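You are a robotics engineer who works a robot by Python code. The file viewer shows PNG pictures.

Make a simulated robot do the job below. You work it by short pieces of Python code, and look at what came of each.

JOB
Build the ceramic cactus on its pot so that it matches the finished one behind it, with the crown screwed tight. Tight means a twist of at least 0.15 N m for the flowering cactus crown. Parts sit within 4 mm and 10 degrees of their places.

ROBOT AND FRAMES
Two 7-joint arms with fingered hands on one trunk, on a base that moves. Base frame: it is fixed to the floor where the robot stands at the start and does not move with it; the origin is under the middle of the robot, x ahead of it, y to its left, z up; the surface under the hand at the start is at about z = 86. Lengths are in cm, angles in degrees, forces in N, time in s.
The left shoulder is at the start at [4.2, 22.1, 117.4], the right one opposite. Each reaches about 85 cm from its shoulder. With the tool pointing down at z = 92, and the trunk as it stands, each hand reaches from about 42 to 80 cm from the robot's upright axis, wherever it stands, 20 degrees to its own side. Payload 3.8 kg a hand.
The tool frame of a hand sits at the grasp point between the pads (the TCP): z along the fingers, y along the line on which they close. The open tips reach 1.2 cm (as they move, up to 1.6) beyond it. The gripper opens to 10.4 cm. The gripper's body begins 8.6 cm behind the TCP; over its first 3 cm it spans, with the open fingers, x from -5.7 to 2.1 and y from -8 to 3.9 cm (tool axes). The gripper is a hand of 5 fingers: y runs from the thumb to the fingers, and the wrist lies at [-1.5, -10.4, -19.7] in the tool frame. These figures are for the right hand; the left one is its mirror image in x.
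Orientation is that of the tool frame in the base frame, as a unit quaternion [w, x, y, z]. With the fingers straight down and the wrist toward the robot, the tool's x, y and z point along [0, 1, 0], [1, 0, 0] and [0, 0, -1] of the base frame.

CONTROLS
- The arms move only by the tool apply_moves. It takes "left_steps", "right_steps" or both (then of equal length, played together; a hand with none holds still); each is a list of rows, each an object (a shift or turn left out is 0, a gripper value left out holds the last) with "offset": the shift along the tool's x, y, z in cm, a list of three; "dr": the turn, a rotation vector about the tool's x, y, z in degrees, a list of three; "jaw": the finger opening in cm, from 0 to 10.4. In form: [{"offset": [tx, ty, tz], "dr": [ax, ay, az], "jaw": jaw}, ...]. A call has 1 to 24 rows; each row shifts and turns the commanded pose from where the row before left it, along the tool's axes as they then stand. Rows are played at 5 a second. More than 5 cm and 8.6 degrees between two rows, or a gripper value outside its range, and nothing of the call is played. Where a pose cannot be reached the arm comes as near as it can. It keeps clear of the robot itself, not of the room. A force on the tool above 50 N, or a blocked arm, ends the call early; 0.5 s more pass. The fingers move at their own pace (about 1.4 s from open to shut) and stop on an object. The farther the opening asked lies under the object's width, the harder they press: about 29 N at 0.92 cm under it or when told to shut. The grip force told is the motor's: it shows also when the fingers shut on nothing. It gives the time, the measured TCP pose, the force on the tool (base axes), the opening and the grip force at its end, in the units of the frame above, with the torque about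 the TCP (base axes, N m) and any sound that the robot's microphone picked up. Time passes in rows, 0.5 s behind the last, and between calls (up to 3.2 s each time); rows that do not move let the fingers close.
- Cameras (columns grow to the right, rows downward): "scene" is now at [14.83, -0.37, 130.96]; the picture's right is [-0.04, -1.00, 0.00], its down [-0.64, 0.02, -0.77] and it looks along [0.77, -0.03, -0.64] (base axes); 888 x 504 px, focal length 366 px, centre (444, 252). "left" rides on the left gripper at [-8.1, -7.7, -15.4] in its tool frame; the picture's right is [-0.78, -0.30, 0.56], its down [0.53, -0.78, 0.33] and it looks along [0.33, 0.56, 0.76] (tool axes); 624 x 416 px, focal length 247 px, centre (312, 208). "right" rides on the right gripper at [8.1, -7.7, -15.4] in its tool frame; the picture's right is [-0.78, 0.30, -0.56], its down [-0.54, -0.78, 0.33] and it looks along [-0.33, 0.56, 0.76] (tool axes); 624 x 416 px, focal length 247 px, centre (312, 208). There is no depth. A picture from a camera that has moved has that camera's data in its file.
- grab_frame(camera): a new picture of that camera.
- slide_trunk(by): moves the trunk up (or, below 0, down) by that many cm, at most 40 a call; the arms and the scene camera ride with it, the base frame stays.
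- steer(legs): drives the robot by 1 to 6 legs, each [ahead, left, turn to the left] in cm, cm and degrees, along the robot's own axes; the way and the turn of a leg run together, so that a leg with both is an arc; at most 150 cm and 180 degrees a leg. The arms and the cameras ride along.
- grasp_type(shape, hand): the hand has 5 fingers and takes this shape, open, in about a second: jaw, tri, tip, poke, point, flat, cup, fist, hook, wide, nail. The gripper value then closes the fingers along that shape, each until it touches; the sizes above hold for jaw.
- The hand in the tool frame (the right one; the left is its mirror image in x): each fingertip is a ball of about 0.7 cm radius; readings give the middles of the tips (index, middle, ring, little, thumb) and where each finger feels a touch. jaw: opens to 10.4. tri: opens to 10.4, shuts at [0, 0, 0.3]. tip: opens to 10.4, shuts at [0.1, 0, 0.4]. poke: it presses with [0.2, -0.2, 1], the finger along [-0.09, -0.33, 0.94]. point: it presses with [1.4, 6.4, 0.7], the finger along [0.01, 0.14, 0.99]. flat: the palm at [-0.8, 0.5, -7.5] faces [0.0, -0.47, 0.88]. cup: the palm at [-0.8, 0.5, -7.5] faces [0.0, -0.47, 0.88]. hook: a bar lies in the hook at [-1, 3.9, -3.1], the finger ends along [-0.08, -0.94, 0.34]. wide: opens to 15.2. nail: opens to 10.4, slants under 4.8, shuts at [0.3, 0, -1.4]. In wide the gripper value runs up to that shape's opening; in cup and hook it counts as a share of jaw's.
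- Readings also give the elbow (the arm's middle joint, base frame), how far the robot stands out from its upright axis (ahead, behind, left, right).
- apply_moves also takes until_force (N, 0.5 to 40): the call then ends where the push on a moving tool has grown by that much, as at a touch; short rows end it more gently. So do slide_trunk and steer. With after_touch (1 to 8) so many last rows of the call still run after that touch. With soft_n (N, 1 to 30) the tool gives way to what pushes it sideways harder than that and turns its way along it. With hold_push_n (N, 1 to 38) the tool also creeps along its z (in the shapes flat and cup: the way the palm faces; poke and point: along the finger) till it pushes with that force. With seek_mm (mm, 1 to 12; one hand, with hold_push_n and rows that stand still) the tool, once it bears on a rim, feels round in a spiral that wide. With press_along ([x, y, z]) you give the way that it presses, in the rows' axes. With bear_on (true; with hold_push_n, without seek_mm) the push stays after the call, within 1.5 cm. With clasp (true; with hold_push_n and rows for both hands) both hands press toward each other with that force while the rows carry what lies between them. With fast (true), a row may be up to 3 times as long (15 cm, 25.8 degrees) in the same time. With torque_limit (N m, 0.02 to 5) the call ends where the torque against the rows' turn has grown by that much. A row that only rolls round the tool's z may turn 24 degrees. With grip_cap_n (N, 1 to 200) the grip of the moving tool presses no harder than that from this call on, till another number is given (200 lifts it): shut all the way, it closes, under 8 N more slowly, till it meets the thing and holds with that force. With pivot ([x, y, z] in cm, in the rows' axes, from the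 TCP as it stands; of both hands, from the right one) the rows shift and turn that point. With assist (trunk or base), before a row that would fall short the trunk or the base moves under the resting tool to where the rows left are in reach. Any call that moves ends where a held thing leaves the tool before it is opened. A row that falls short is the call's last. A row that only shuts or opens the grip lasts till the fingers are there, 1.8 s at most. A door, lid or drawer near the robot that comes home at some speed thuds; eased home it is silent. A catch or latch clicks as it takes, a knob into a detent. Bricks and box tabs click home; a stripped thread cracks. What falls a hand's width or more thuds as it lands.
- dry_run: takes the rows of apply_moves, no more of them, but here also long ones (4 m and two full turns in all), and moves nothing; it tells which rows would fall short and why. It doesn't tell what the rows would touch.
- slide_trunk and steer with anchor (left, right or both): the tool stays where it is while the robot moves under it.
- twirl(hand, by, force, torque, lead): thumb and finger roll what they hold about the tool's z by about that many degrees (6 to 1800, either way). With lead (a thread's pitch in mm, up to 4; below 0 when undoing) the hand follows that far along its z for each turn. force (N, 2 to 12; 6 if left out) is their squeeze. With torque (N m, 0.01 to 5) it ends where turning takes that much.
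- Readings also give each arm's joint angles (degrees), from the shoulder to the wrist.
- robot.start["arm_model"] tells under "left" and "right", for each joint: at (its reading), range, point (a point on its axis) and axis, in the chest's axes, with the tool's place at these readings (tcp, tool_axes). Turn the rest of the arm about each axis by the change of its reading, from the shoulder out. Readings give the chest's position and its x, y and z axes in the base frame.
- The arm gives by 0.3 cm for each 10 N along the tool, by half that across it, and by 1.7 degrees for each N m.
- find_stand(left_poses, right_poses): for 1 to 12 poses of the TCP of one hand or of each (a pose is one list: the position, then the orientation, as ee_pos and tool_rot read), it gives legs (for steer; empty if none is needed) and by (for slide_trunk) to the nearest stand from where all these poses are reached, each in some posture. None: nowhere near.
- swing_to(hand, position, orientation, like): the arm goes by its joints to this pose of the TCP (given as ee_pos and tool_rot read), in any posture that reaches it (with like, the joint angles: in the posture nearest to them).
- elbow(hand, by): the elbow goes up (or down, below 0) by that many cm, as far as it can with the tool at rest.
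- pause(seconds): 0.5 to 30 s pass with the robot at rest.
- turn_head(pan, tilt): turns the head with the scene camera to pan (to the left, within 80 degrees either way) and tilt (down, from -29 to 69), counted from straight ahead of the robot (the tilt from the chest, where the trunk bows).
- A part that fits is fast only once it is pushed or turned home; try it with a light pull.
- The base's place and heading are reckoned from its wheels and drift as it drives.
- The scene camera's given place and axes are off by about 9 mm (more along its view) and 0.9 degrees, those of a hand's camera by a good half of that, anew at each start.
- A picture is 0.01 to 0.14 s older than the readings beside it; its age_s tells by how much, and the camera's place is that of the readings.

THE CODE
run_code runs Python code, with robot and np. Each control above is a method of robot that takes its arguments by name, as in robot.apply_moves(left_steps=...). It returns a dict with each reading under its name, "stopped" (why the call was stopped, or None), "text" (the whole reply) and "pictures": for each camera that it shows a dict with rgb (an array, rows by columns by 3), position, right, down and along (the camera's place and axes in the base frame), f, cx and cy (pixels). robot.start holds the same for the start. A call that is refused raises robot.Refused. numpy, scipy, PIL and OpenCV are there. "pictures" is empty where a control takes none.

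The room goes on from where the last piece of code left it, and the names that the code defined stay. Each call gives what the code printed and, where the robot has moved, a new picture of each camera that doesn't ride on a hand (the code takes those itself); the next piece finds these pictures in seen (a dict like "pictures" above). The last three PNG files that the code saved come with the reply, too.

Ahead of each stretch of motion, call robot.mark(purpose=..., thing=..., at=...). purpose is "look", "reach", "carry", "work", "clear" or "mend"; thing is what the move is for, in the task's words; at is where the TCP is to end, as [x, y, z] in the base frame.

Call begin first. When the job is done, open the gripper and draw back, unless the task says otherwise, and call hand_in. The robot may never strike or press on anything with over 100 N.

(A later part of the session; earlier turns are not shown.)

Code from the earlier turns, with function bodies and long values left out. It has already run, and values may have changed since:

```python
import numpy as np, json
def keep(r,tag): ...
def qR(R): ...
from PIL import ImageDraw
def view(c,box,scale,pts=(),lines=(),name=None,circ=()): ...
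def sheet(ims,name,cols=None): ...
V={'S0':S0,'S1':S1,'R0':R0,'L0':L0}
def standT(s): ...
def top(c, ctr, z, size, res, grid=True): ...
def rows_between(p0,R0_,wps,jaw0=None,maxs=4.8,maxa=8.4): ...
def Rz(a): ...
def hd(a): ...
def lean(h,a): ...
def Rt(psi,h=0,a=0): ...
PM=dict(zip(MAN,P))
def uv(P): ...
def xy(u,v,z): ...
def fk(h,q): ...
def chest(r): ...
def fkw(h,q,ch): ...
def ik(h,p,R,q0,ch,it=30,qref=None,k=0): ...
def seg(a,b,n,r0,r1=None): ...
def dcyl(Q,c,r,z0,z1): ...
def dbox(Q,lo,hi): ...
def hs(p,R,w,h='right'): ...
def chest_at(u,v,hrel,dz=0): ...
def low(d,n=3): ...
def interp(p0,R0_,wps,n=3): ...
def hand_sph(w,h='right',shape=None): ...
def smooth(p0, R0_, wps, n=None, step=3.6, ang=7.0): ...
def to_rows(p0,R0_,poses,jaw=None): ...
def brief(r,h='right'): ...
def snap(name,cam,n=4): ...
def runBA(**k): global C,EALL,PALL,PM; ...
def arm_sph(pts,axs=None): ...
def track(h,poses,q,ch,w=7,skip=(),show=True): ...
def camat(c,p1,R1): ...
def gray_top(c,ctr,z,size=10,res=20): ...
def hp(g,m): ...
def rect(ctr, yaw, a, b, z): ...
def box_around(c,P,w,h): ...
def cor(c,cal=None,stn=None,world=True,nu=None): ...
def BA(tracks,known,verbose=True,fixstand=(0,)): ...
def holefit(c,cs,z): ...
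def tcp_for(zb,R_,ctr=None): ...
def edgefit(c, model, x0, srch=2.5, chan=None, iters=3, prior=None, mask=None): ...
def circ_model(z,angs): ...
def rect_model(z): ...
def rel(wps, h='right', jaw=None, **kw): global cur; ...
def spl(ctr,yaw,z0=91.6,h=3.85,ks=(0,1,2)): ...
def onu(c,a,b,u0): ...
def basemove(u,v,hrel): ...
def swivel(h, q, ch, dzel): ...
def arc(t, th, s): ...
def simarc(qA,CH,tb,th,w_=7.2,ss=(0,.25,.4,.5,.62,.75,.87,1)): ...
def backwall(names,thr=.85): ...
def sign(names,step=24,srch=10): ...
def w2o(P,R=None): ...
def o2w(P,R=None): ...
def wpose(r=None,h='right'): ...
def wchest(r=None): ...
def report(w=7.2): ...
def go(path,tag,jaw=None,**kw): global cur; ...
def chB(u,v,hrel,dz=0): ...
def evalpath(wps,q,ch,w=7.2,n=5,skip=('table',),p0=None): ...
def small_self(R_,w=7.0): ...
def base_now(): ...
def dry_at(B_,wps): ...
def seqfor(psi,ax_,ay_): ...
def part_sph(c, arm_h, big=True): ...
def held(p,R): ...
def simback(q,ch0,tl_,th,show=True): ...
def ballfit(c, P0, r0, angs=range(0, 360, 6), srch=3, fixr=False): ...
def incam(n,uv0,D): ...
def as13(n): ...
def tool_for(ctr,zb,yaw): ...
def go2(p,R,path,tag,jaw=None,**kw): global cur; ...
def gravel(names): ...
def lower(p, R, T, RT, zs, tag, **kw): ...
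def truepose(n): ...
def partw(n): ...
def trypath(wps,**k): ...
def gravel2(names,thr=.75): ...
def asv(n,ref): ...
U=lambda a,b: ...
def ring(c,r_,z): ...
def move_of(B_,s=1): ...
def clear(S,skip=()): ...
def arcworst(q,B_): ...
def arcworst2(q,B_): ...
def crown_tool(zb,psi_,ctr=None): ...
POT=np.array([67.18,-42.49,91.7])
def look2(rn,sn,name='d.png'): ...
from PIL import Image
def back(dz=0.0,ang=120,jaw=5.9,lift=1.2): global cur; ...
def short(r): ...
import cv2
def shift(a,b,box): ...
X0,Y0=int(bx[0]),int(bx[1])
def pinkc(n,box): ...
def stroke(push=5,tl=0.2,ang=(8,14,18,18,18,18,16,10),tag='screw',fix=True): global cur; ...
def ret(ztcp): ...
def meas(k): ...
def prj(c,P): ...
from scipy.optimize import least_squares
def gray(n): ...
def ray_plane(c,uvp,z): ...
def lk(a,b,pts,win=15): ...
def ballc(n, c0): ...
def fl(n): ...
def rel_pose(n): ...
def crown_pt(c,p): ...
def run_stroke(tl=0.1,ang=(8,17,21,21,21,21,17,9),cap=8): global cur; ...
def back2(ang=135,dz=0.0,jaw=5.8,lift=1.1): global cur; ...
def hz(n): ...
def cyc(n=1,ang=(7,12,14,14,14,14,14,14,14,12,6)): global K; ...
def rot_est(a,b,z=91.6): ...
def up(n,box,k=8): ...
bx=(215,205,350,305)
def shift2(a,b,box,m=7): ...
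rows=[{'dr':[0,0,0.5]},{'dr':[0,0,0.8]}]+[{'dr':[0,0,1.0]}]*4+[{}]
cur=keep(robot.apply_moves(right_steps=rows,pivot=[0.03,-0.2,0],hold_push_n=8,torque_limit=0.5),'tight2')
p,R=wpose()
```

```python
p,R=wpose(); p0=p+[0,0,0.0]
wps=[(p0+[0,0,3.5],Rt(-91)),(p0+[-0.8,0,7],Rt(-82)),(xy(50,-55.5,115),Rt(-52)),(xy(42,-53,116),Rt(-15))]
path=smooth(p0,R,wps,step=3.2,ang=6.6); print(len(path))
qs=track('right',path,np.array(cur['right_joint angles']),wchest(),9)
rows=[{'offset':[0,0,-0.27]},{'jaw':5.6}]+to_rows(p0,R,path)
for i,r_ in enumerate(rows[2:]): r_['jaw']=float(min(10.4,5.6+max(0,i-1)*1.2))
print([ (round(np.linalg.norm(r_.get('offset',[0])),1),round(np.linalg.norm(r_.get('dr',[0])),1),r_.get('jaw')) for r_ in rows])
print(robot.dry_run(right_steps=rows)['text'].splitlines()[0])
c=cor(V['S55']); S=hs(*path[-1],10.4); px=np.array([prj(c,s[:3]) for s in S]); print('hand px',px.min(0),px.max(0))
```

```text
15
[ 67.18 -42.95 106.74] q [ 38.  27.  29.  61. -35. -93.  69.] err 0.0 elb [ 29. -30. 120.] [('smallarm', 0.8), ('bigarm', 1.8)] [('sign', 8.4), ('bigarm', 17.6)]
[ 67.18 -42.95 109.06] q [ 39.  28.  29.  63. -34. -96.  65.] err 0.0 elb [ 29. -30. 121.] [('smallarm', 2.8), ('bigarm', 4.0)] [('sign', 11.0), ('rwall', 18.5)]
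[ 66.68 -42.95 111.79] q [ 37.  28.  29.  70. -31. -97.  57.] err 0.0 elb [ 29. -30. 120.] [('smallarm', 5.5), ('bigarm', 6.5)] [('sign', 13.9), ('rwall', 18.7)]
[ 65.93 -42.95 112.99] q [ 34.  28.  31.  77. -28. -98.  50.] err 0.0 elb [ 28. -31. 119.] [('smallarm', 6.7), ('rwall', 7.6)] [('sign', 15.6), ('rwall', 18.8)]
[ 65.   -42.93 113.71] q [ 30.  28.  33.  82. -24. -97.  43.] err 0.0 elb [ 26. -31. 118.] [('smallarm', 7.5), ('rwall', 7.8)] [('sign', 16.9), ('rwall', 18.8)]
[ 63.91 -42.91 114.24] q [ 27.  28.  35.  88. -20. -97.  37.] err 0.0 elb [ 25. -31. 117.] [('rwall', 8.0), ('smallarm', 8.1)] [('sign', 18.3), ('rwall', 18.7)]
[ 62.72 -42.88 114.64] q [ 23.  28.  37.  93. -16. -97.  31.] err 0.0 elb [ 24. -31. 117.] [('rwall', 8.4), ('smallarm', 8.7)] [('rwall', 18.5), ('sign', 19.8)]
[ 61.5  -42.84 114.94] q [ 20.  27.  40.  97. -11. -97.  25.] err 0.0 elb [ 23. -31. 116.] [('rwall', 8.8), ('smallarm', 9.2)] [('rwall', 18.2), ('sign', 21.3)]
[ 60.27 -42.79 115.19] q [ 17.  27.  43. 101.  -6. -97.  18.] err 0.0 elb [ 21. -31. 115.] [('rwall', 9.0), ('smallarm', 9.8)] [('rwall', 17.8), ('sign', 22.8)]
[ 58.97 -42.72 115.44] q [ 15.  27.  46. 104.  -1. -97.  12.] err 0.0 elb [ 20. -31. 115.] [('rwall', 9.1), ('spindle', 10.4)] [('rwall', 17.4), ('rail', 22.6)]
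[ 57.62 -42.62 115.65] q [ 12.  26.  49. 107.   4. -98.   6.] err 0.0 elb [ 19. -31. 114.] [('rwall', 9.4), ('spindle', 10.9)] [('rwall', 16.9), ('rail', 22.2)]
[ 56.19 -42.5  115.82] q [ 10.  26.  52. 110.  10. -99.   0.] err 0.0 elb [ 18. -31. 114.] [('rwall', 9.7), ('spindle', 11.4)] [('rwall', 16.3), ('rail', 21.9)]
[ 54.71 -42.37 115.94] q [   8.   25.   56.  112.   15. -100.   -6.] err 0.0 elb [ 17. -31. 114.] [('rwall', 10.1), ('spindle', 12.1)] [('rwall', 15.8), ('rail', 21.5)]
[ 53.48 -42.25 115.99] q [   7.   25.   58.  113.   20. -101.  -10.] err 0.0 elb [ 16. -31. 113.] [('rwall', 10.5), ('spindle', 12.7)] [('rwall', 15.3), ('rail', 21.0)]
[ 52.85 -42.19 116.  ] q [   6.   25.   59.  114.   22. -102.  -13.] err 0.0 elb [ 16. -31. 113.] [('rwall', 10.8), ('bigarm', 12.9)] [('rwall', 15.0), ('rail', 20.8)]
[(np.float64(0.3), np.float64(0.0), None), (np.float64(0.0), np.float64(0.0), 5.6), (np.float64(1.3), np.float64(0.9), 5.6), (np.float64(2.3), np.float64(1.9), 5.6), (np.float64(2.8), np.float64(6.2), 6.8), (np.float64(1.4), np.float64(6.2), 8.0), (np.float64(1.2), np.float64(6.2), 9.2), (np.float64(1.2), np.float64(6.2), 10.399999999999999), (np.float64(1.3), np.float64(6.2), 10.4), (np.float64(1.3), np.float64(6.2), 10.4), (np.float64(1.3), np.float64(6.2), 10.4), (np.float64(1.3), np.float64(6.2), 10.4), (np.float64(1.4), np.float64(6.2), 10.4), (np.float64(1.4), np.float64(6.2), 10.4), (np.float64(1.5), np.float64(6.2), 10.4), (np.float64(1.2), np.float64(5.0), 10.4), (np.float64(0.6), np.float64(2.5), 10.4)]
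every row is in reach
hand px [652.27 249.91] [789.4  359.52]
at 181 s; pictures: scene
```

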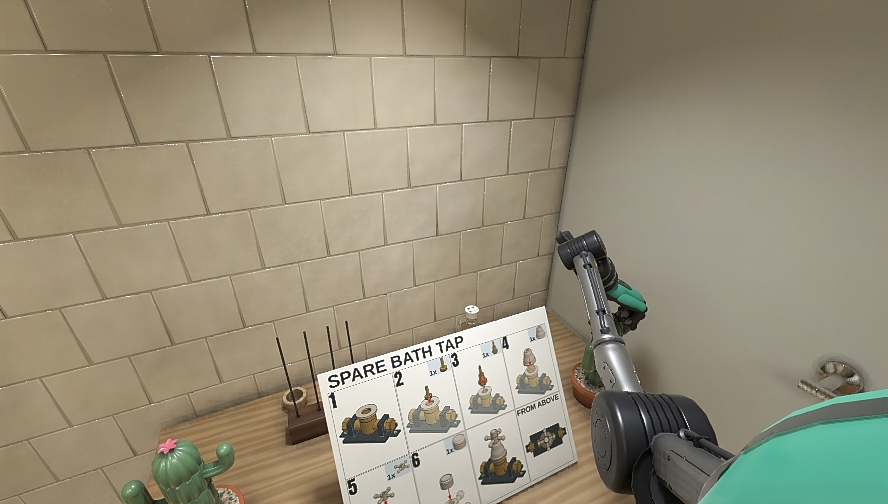

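```python
wps=[(p0+[0,0,3.5],Rt(-91)),(p0+[-0.8,0,7],Rt(-82)),(xy(50,-55.5,114),Rt(-55)),(xy(42.5,-53,114),Rt(-22))]
path=smooth(p0,R,wps,step=3.2,ang=7.2)
rows=[{'offset':[0,0,-0.27]},{'jaw':5.6}]+to_rows(p0,R,path)
for i,r_ in enumerate(rows[2:]): r_['jaw']=float(min(10.4,5.6+max(0,i-1)*1.2))
print(robot.dry_run(right_steps=rows)['text'].splitlines()[0])
robot.mark(purpose='clear',thing='flowering cactus crown',at=[float(round(x,1)) for x in w2o(*path[-1])[0]])
cur=keep(robot.apply_moves(right_steps=rows),'clear'); short(cur); report(10.4)
snap('R56','right'); snap('S56','scene')
c=cor(V['S56'])
sheet([view(V['S50'],(X0,Y0,X0+80,Y0+125),7),view(V['S56'],(X0,Y0,X0+80,Y0+125),7)],'d.png')
Image.fromarray(np.clip(V['R56']['rgb'],0,255).astype(np.uint8)).resize((1248,832),Image.BICUBIC).save('r.png')
```

```text
every row is in reach
t 185.5 stop None pos [53.13, -42.08, 113.94] psi -22.8 F [1.1, -0.3, 0.2] T [0.0, 0.0, 0.0] w 10.31 g 0.0 axis [ 53.01 -42.   111.89]
   touch None {}
world tcp [ 53.39 -41.93 113.94] hand [('stack', 10.7), ('rwall', 10.8), ('spindle', 10.8)] arm [('rwall', 16.5), ('rail', 20.0), ('table', 24.1)]
at 186 s; pictures: scene, d.png, r.png
```

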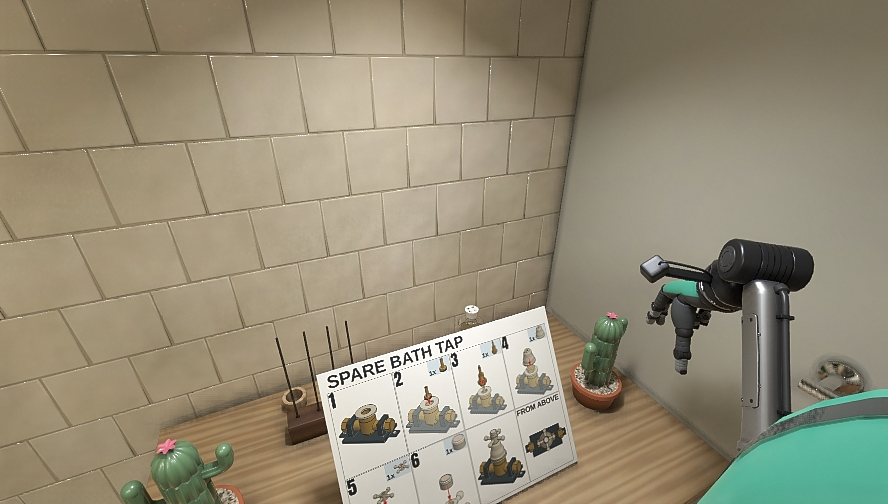

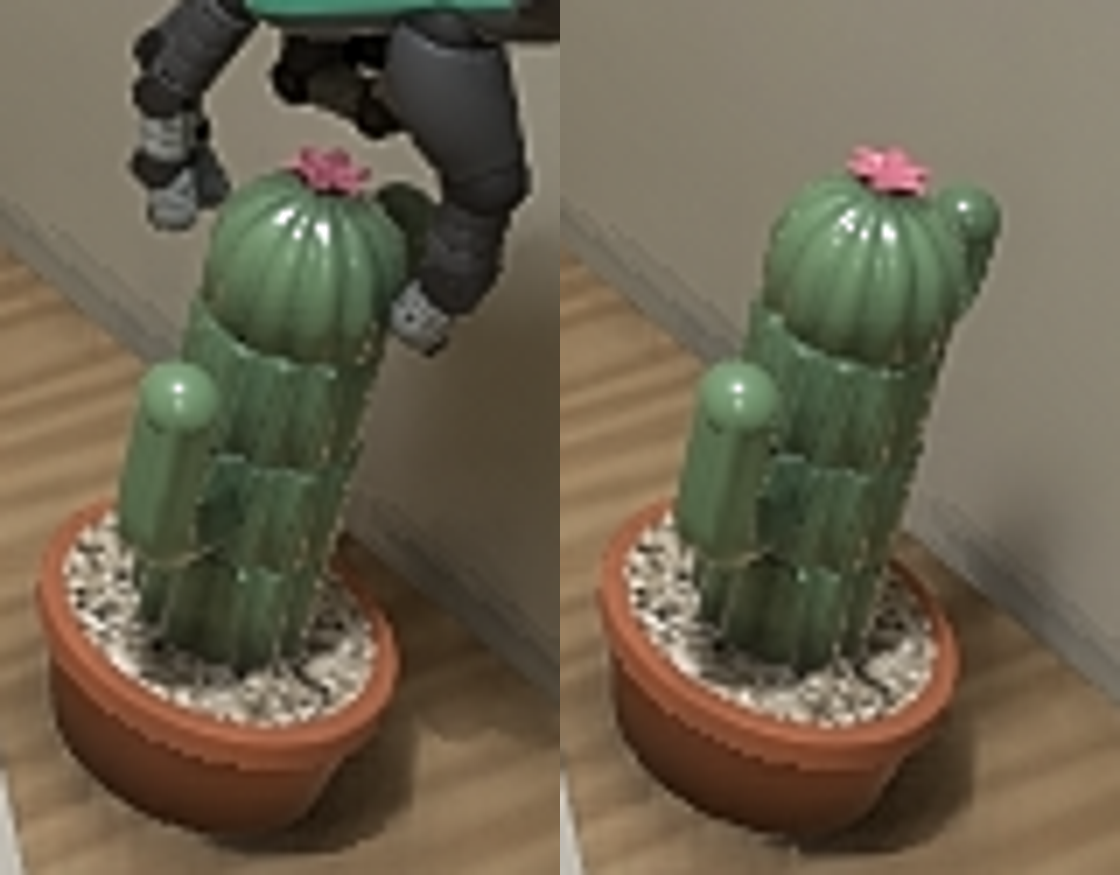

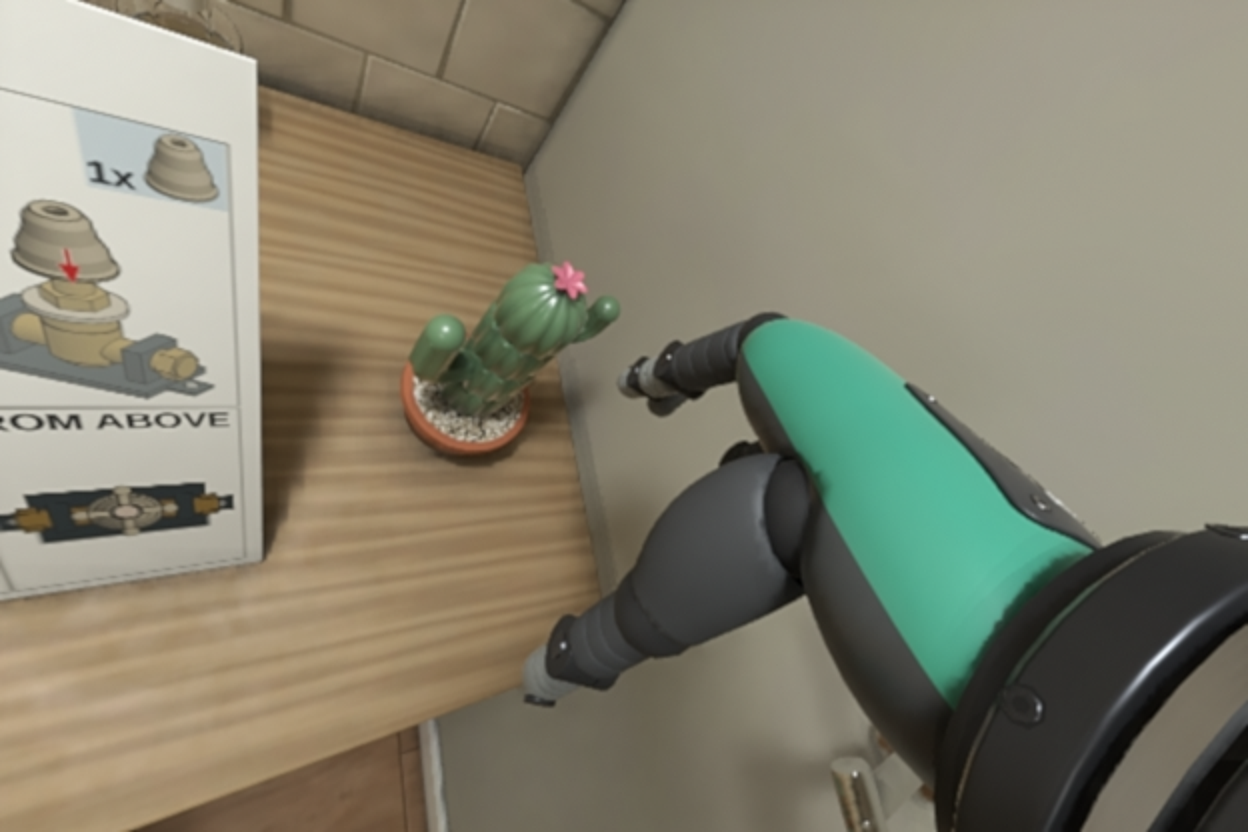

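```python
a=cor(V['R56']); b=cor(V['S56'])
def tri(obs):
    def r(P): return np.ravel([prj(c,P)-np.array(u) for c,u in obs])
    o=least_squares(r,POT+[0,0,12]); return o.x,np.abs(o.fun).max()
im1=up('R56',(195,120,320,235),10); im2=up('S56',(X0+10,Y0+10,X0+75,Y0+75),16)
im1.save('d.png'); im2.save('e.png')
print(pinkc('R56',(272,128,297,152)),pinkc('S56',(X0+38,Y0+15,X0+57,Y0+32)))
print('pot turn vs start of screwing',rot_est(cor(V['R37']),a))
for n in ['S35','S50']:
    print(n,'pot',shift(n,'S56',(X0+4,Y0+75,X0+58,Y0+118)),'big arm',shift(n,'S56',(X0+16,Y0+50,X0+33,Y0+80)),'model',shift(n,'S56',(120,438,235,498)),'sign',shift(n,'S56',(420,320,560,440)))
```

```text
[284.26 139.88 181.4 ] [611.64 315.12  46.61]
pot turn vs start of screwing (0.696, np.float64(0.0), 0.03333333333333333, 0.1)
S35 pot (0.0, 0.125, 0.97) big arm (-0.125, 0.125, 0.98) model (0.125, 0.125, 0.99) sign (-0.125, 0.125, 0.98)
S50 pot (0.125, 0.0, 0.97) big arm (-0.125, -0.125, 0.99) model (0.125, -0.25, 0.98) sign (0.0, -0.125, 0.99)
at 186 s; pictures: d.png, e.png
```

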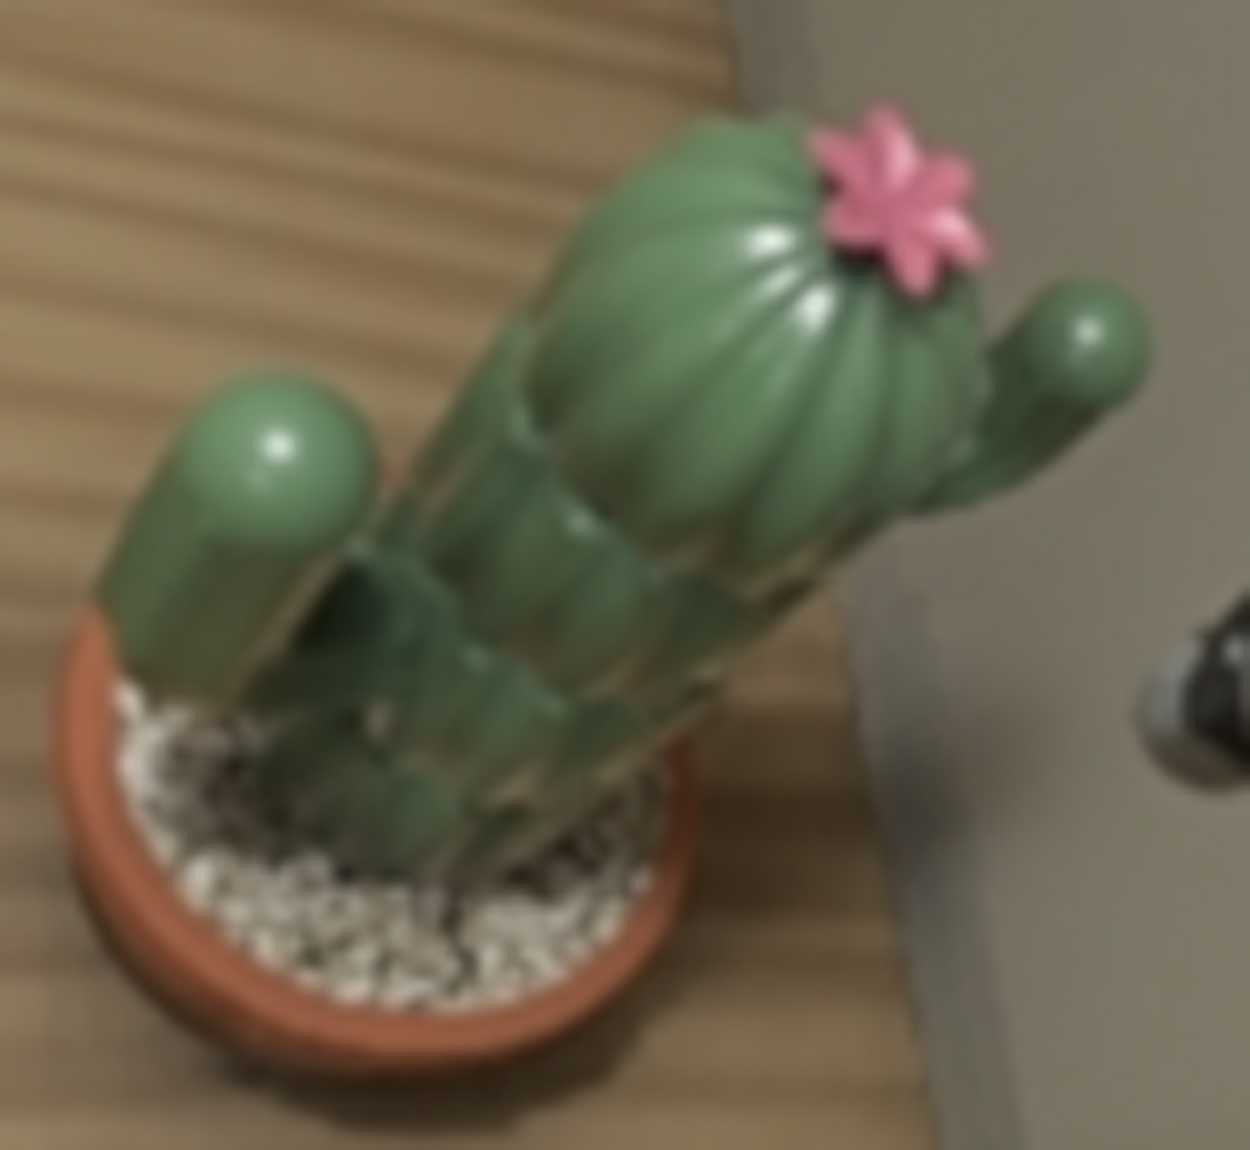

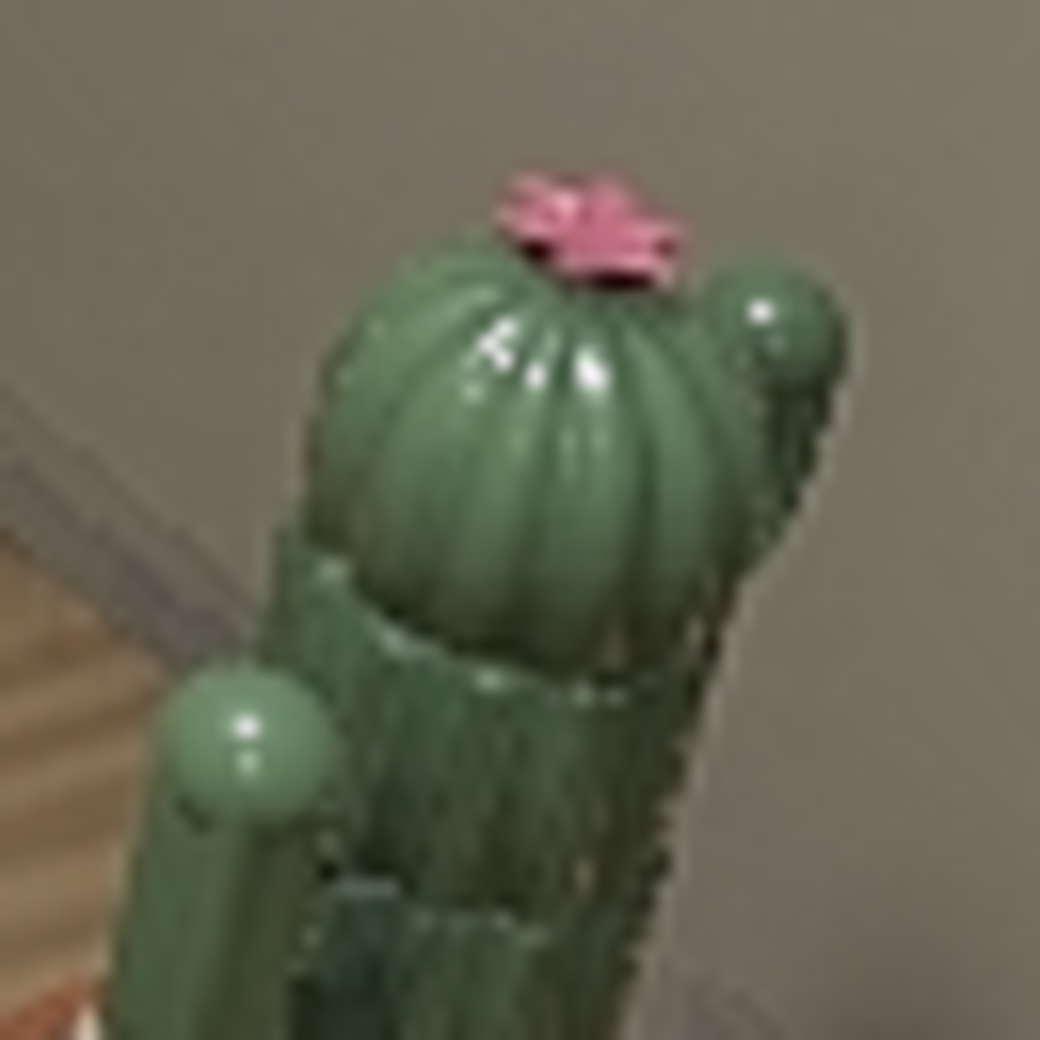

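```python
F,e0=tri([(a,(284.3,139.2)),(b,(611.4,314.6))]); Bg,e1=tri([(a,(222.3,165.5)),(b,(590.0,347.1))]); Sm,e2=tri([(a,(303.0,153.8)),(b,(622.8,321.1))])
print(F,e0); 
for n,P,e in (('big',Bg,e1),('small',Sm,e2)):
    d=P-F; print(n,P,'r %.2f heading %.1f'%(np.hypot(d[0],d[1]),np.degrees(np.arctan2(d[1],d[0]))),e)
for n,z,u_ in (('big',103.0,(222.3,165.5)),('small',104.4,(303.0,153.8))):
    d=ray_plane(a,u_,z)-ray_plane(a,(284.3,139.2),108.6); print(n,'hand cam only: r %.2f heading %.1f'%(np.hypot(d[0],d[1]),np.degrees(np.arctan2(d[1],d[0]))))
print({h:np.round(prj(b,POT*[1,1,0]+[5.55*np.cos(np.radians(h)),5.55*np.sin(np.radians(h)),104.4]),1) for h in(-60,-65.5,-70,-75)})
sheet([up(n,(X0+45,Y0+18,X0+70,Y0+45),20) for n in ('S41','S50','S56')],'d.png')
print([k for k in PM])
print({k:np.round(v,2) for k,v in PM.items()})
```

```text
[ 67.24 -42.49 108.75] 0.16175064363824276
big [ 64.93 -37.38 103.28] r 5.62 heading 114.3 0.00042166475770955003
small [ 69.4  -47.51 104.78] r 5.46 heading -66.7 0.21633723112029202
big hand cam only: r 5.61 heading 113.8
small hand cam only: r 5.69 heading -65.3
{-60: array([619.7, 320.9]), -65.5: array([622.1, 322.1]), -70: array([623.9, 323.2]), -75: array([625.9, 324.4])}
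['tip', 'smallhole', 'smallball', 'signtr', 'signbr', 'basehole', 'signbl', 'flower', 'mflower', 'mbig', 'msmall', 'farhole', 'farball']
{'tip': array([ 67.19, -42.48, 104.54]), 'smallhole': array([ 53.02, -45.51,  89.98]), 'smallball': array([ 54.1 , -40.01,  91.03]), 'signtr': array([ 68.05, -27.76, 112.52]), 'signbr': array([ 53.56, -31.19,  86.27]), 'basehole': array([40.77, -5.65, 90.01]), 'signbl': array([44.11,  9.87, 86.34]), 'flower': array([39.18, 34.12, 91.16]), 'mflower': array([ 53.78,  32.36, 108.6 ]), 'mbig': array([ 52.5 ,  37.74, 103.04]), 'msmall': array([ 54.98,  26.81, 104.42]), 'farhole': array([ 90.44, -32.31,  90.16]), 'farball': array([ 84.79, -33.49,  94.07])}
at 186 s; pictures: d.png
```

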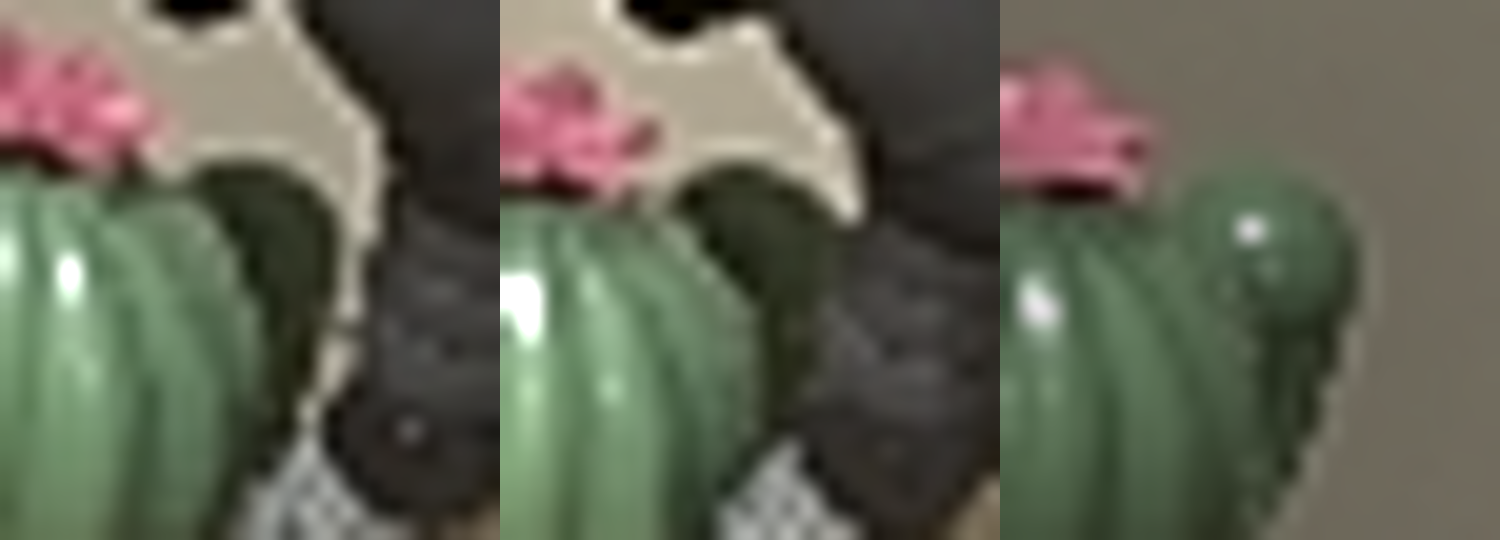

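```python
MP=np.array([53.78,32.36,91.6])
cand=[]
for n in V:
    try:
        c=cor(V[n]); d=MP-c['position']; 
        if d@c['along']<=0: continue
        u=prj(c,MP); H,W=c['rgb'].shape[:2]
        if 20<u[0]<W-20 and 20<u[1]<H-10: cand.append((round(c['f']/np.linalg.norm(d),1),n))
    except Exception as e: pass
cand.sort(reverse=True); print(cand[:10])
def topr(c,ctr,h):
    im=top(c,ctr,91.6,12,40,False); return im.rotate(-(h-90),resample=Image.BICUBIC)
ims=[topr(cor(V[n]),MP,102.8) for _,n in cand[:3]]
sheet(ims,'d.png')
sheet([topr(cor(V[n]),POT,114.3) for n in ('R56','R37','S56')],'e.png')
```

```text
[(np.float64(8.8), 'R30'), (np.float64(8.8), 'R29'), (np.float64(7.8), 'R28'), (np.float64(5.8), 'S3'), (np.float64(5.8), 'S2'), (np.float64(5.8), 'S0'), (np.float64(5.7), 'R27'), (np.float64(5.6), 'L1'), (np.float64(5.4), 'R31'), (np.float64(5.0), 'L0')]
at 186 s; pictures: d.png, e.png
```

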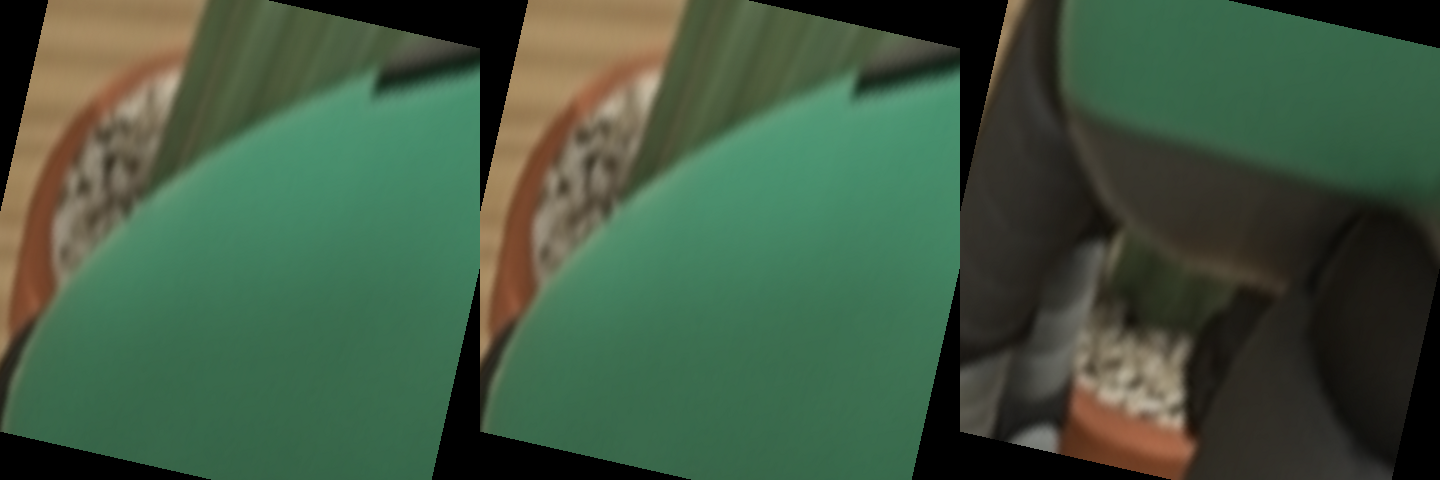

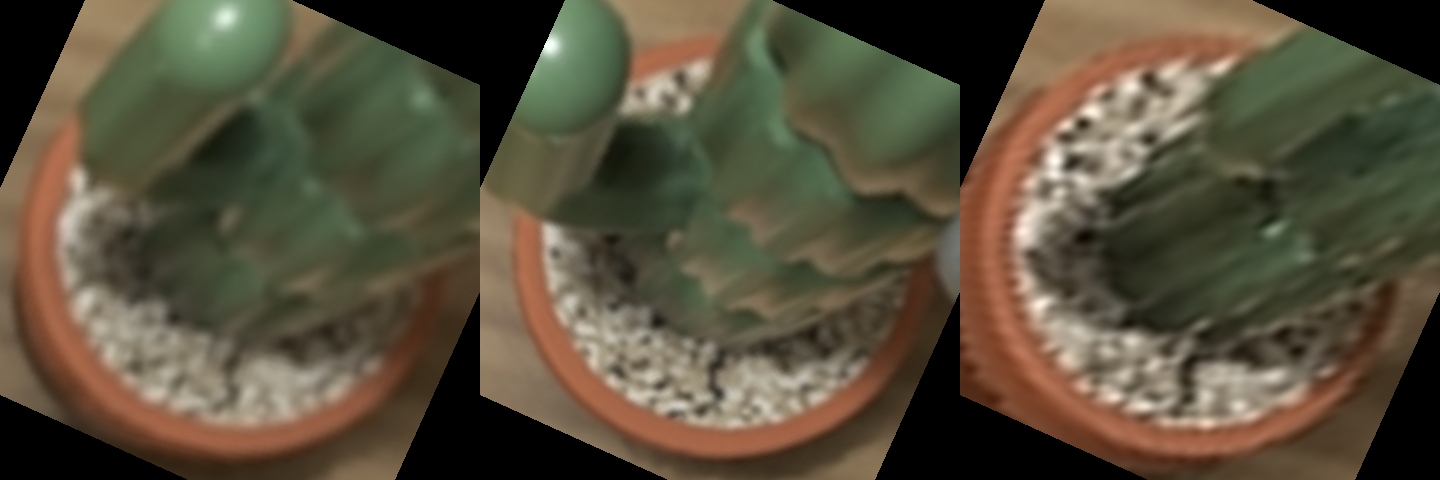

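```python
sheet([topr(cor(V[n]),MP,102.8) for n in ('S0','S2','S3')]+[topr(cor(V['S56']),POT,114.3)],'d.png')
```

```text
at 186 s; pictures: d.png
```

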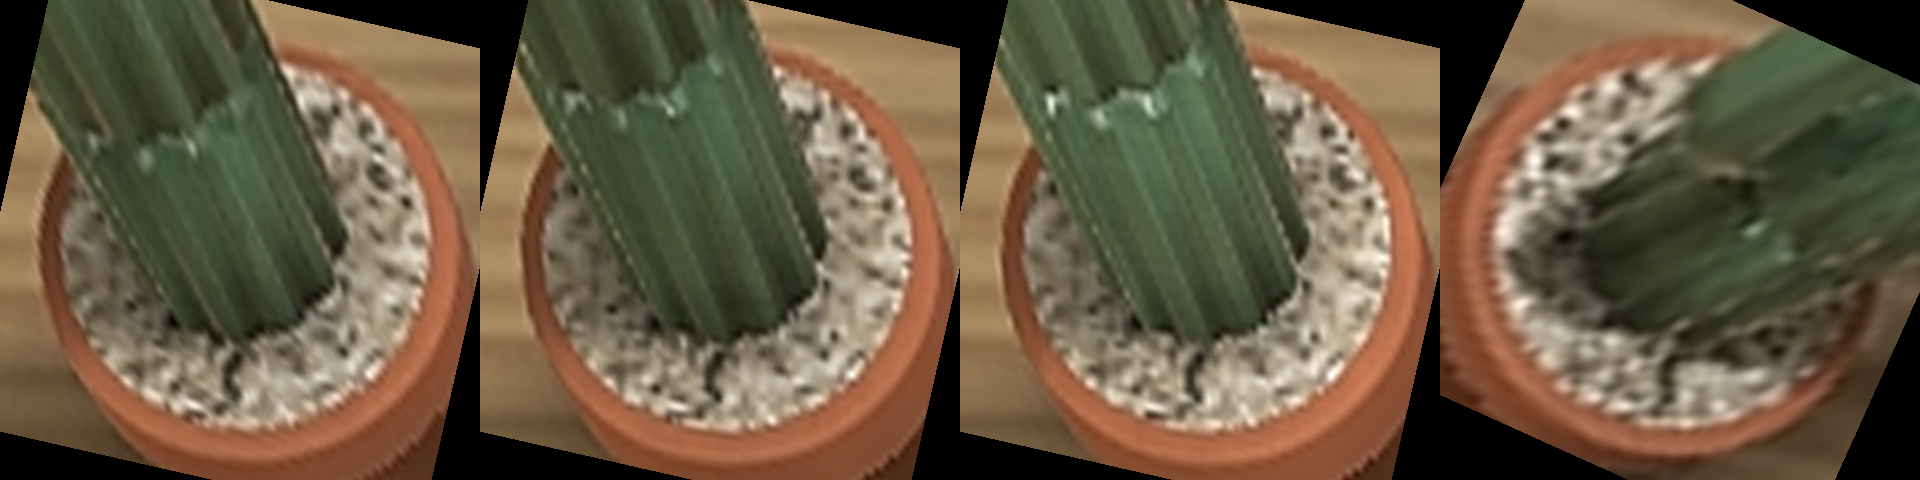

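Request:
hand_in()

```text
Handed in.
```

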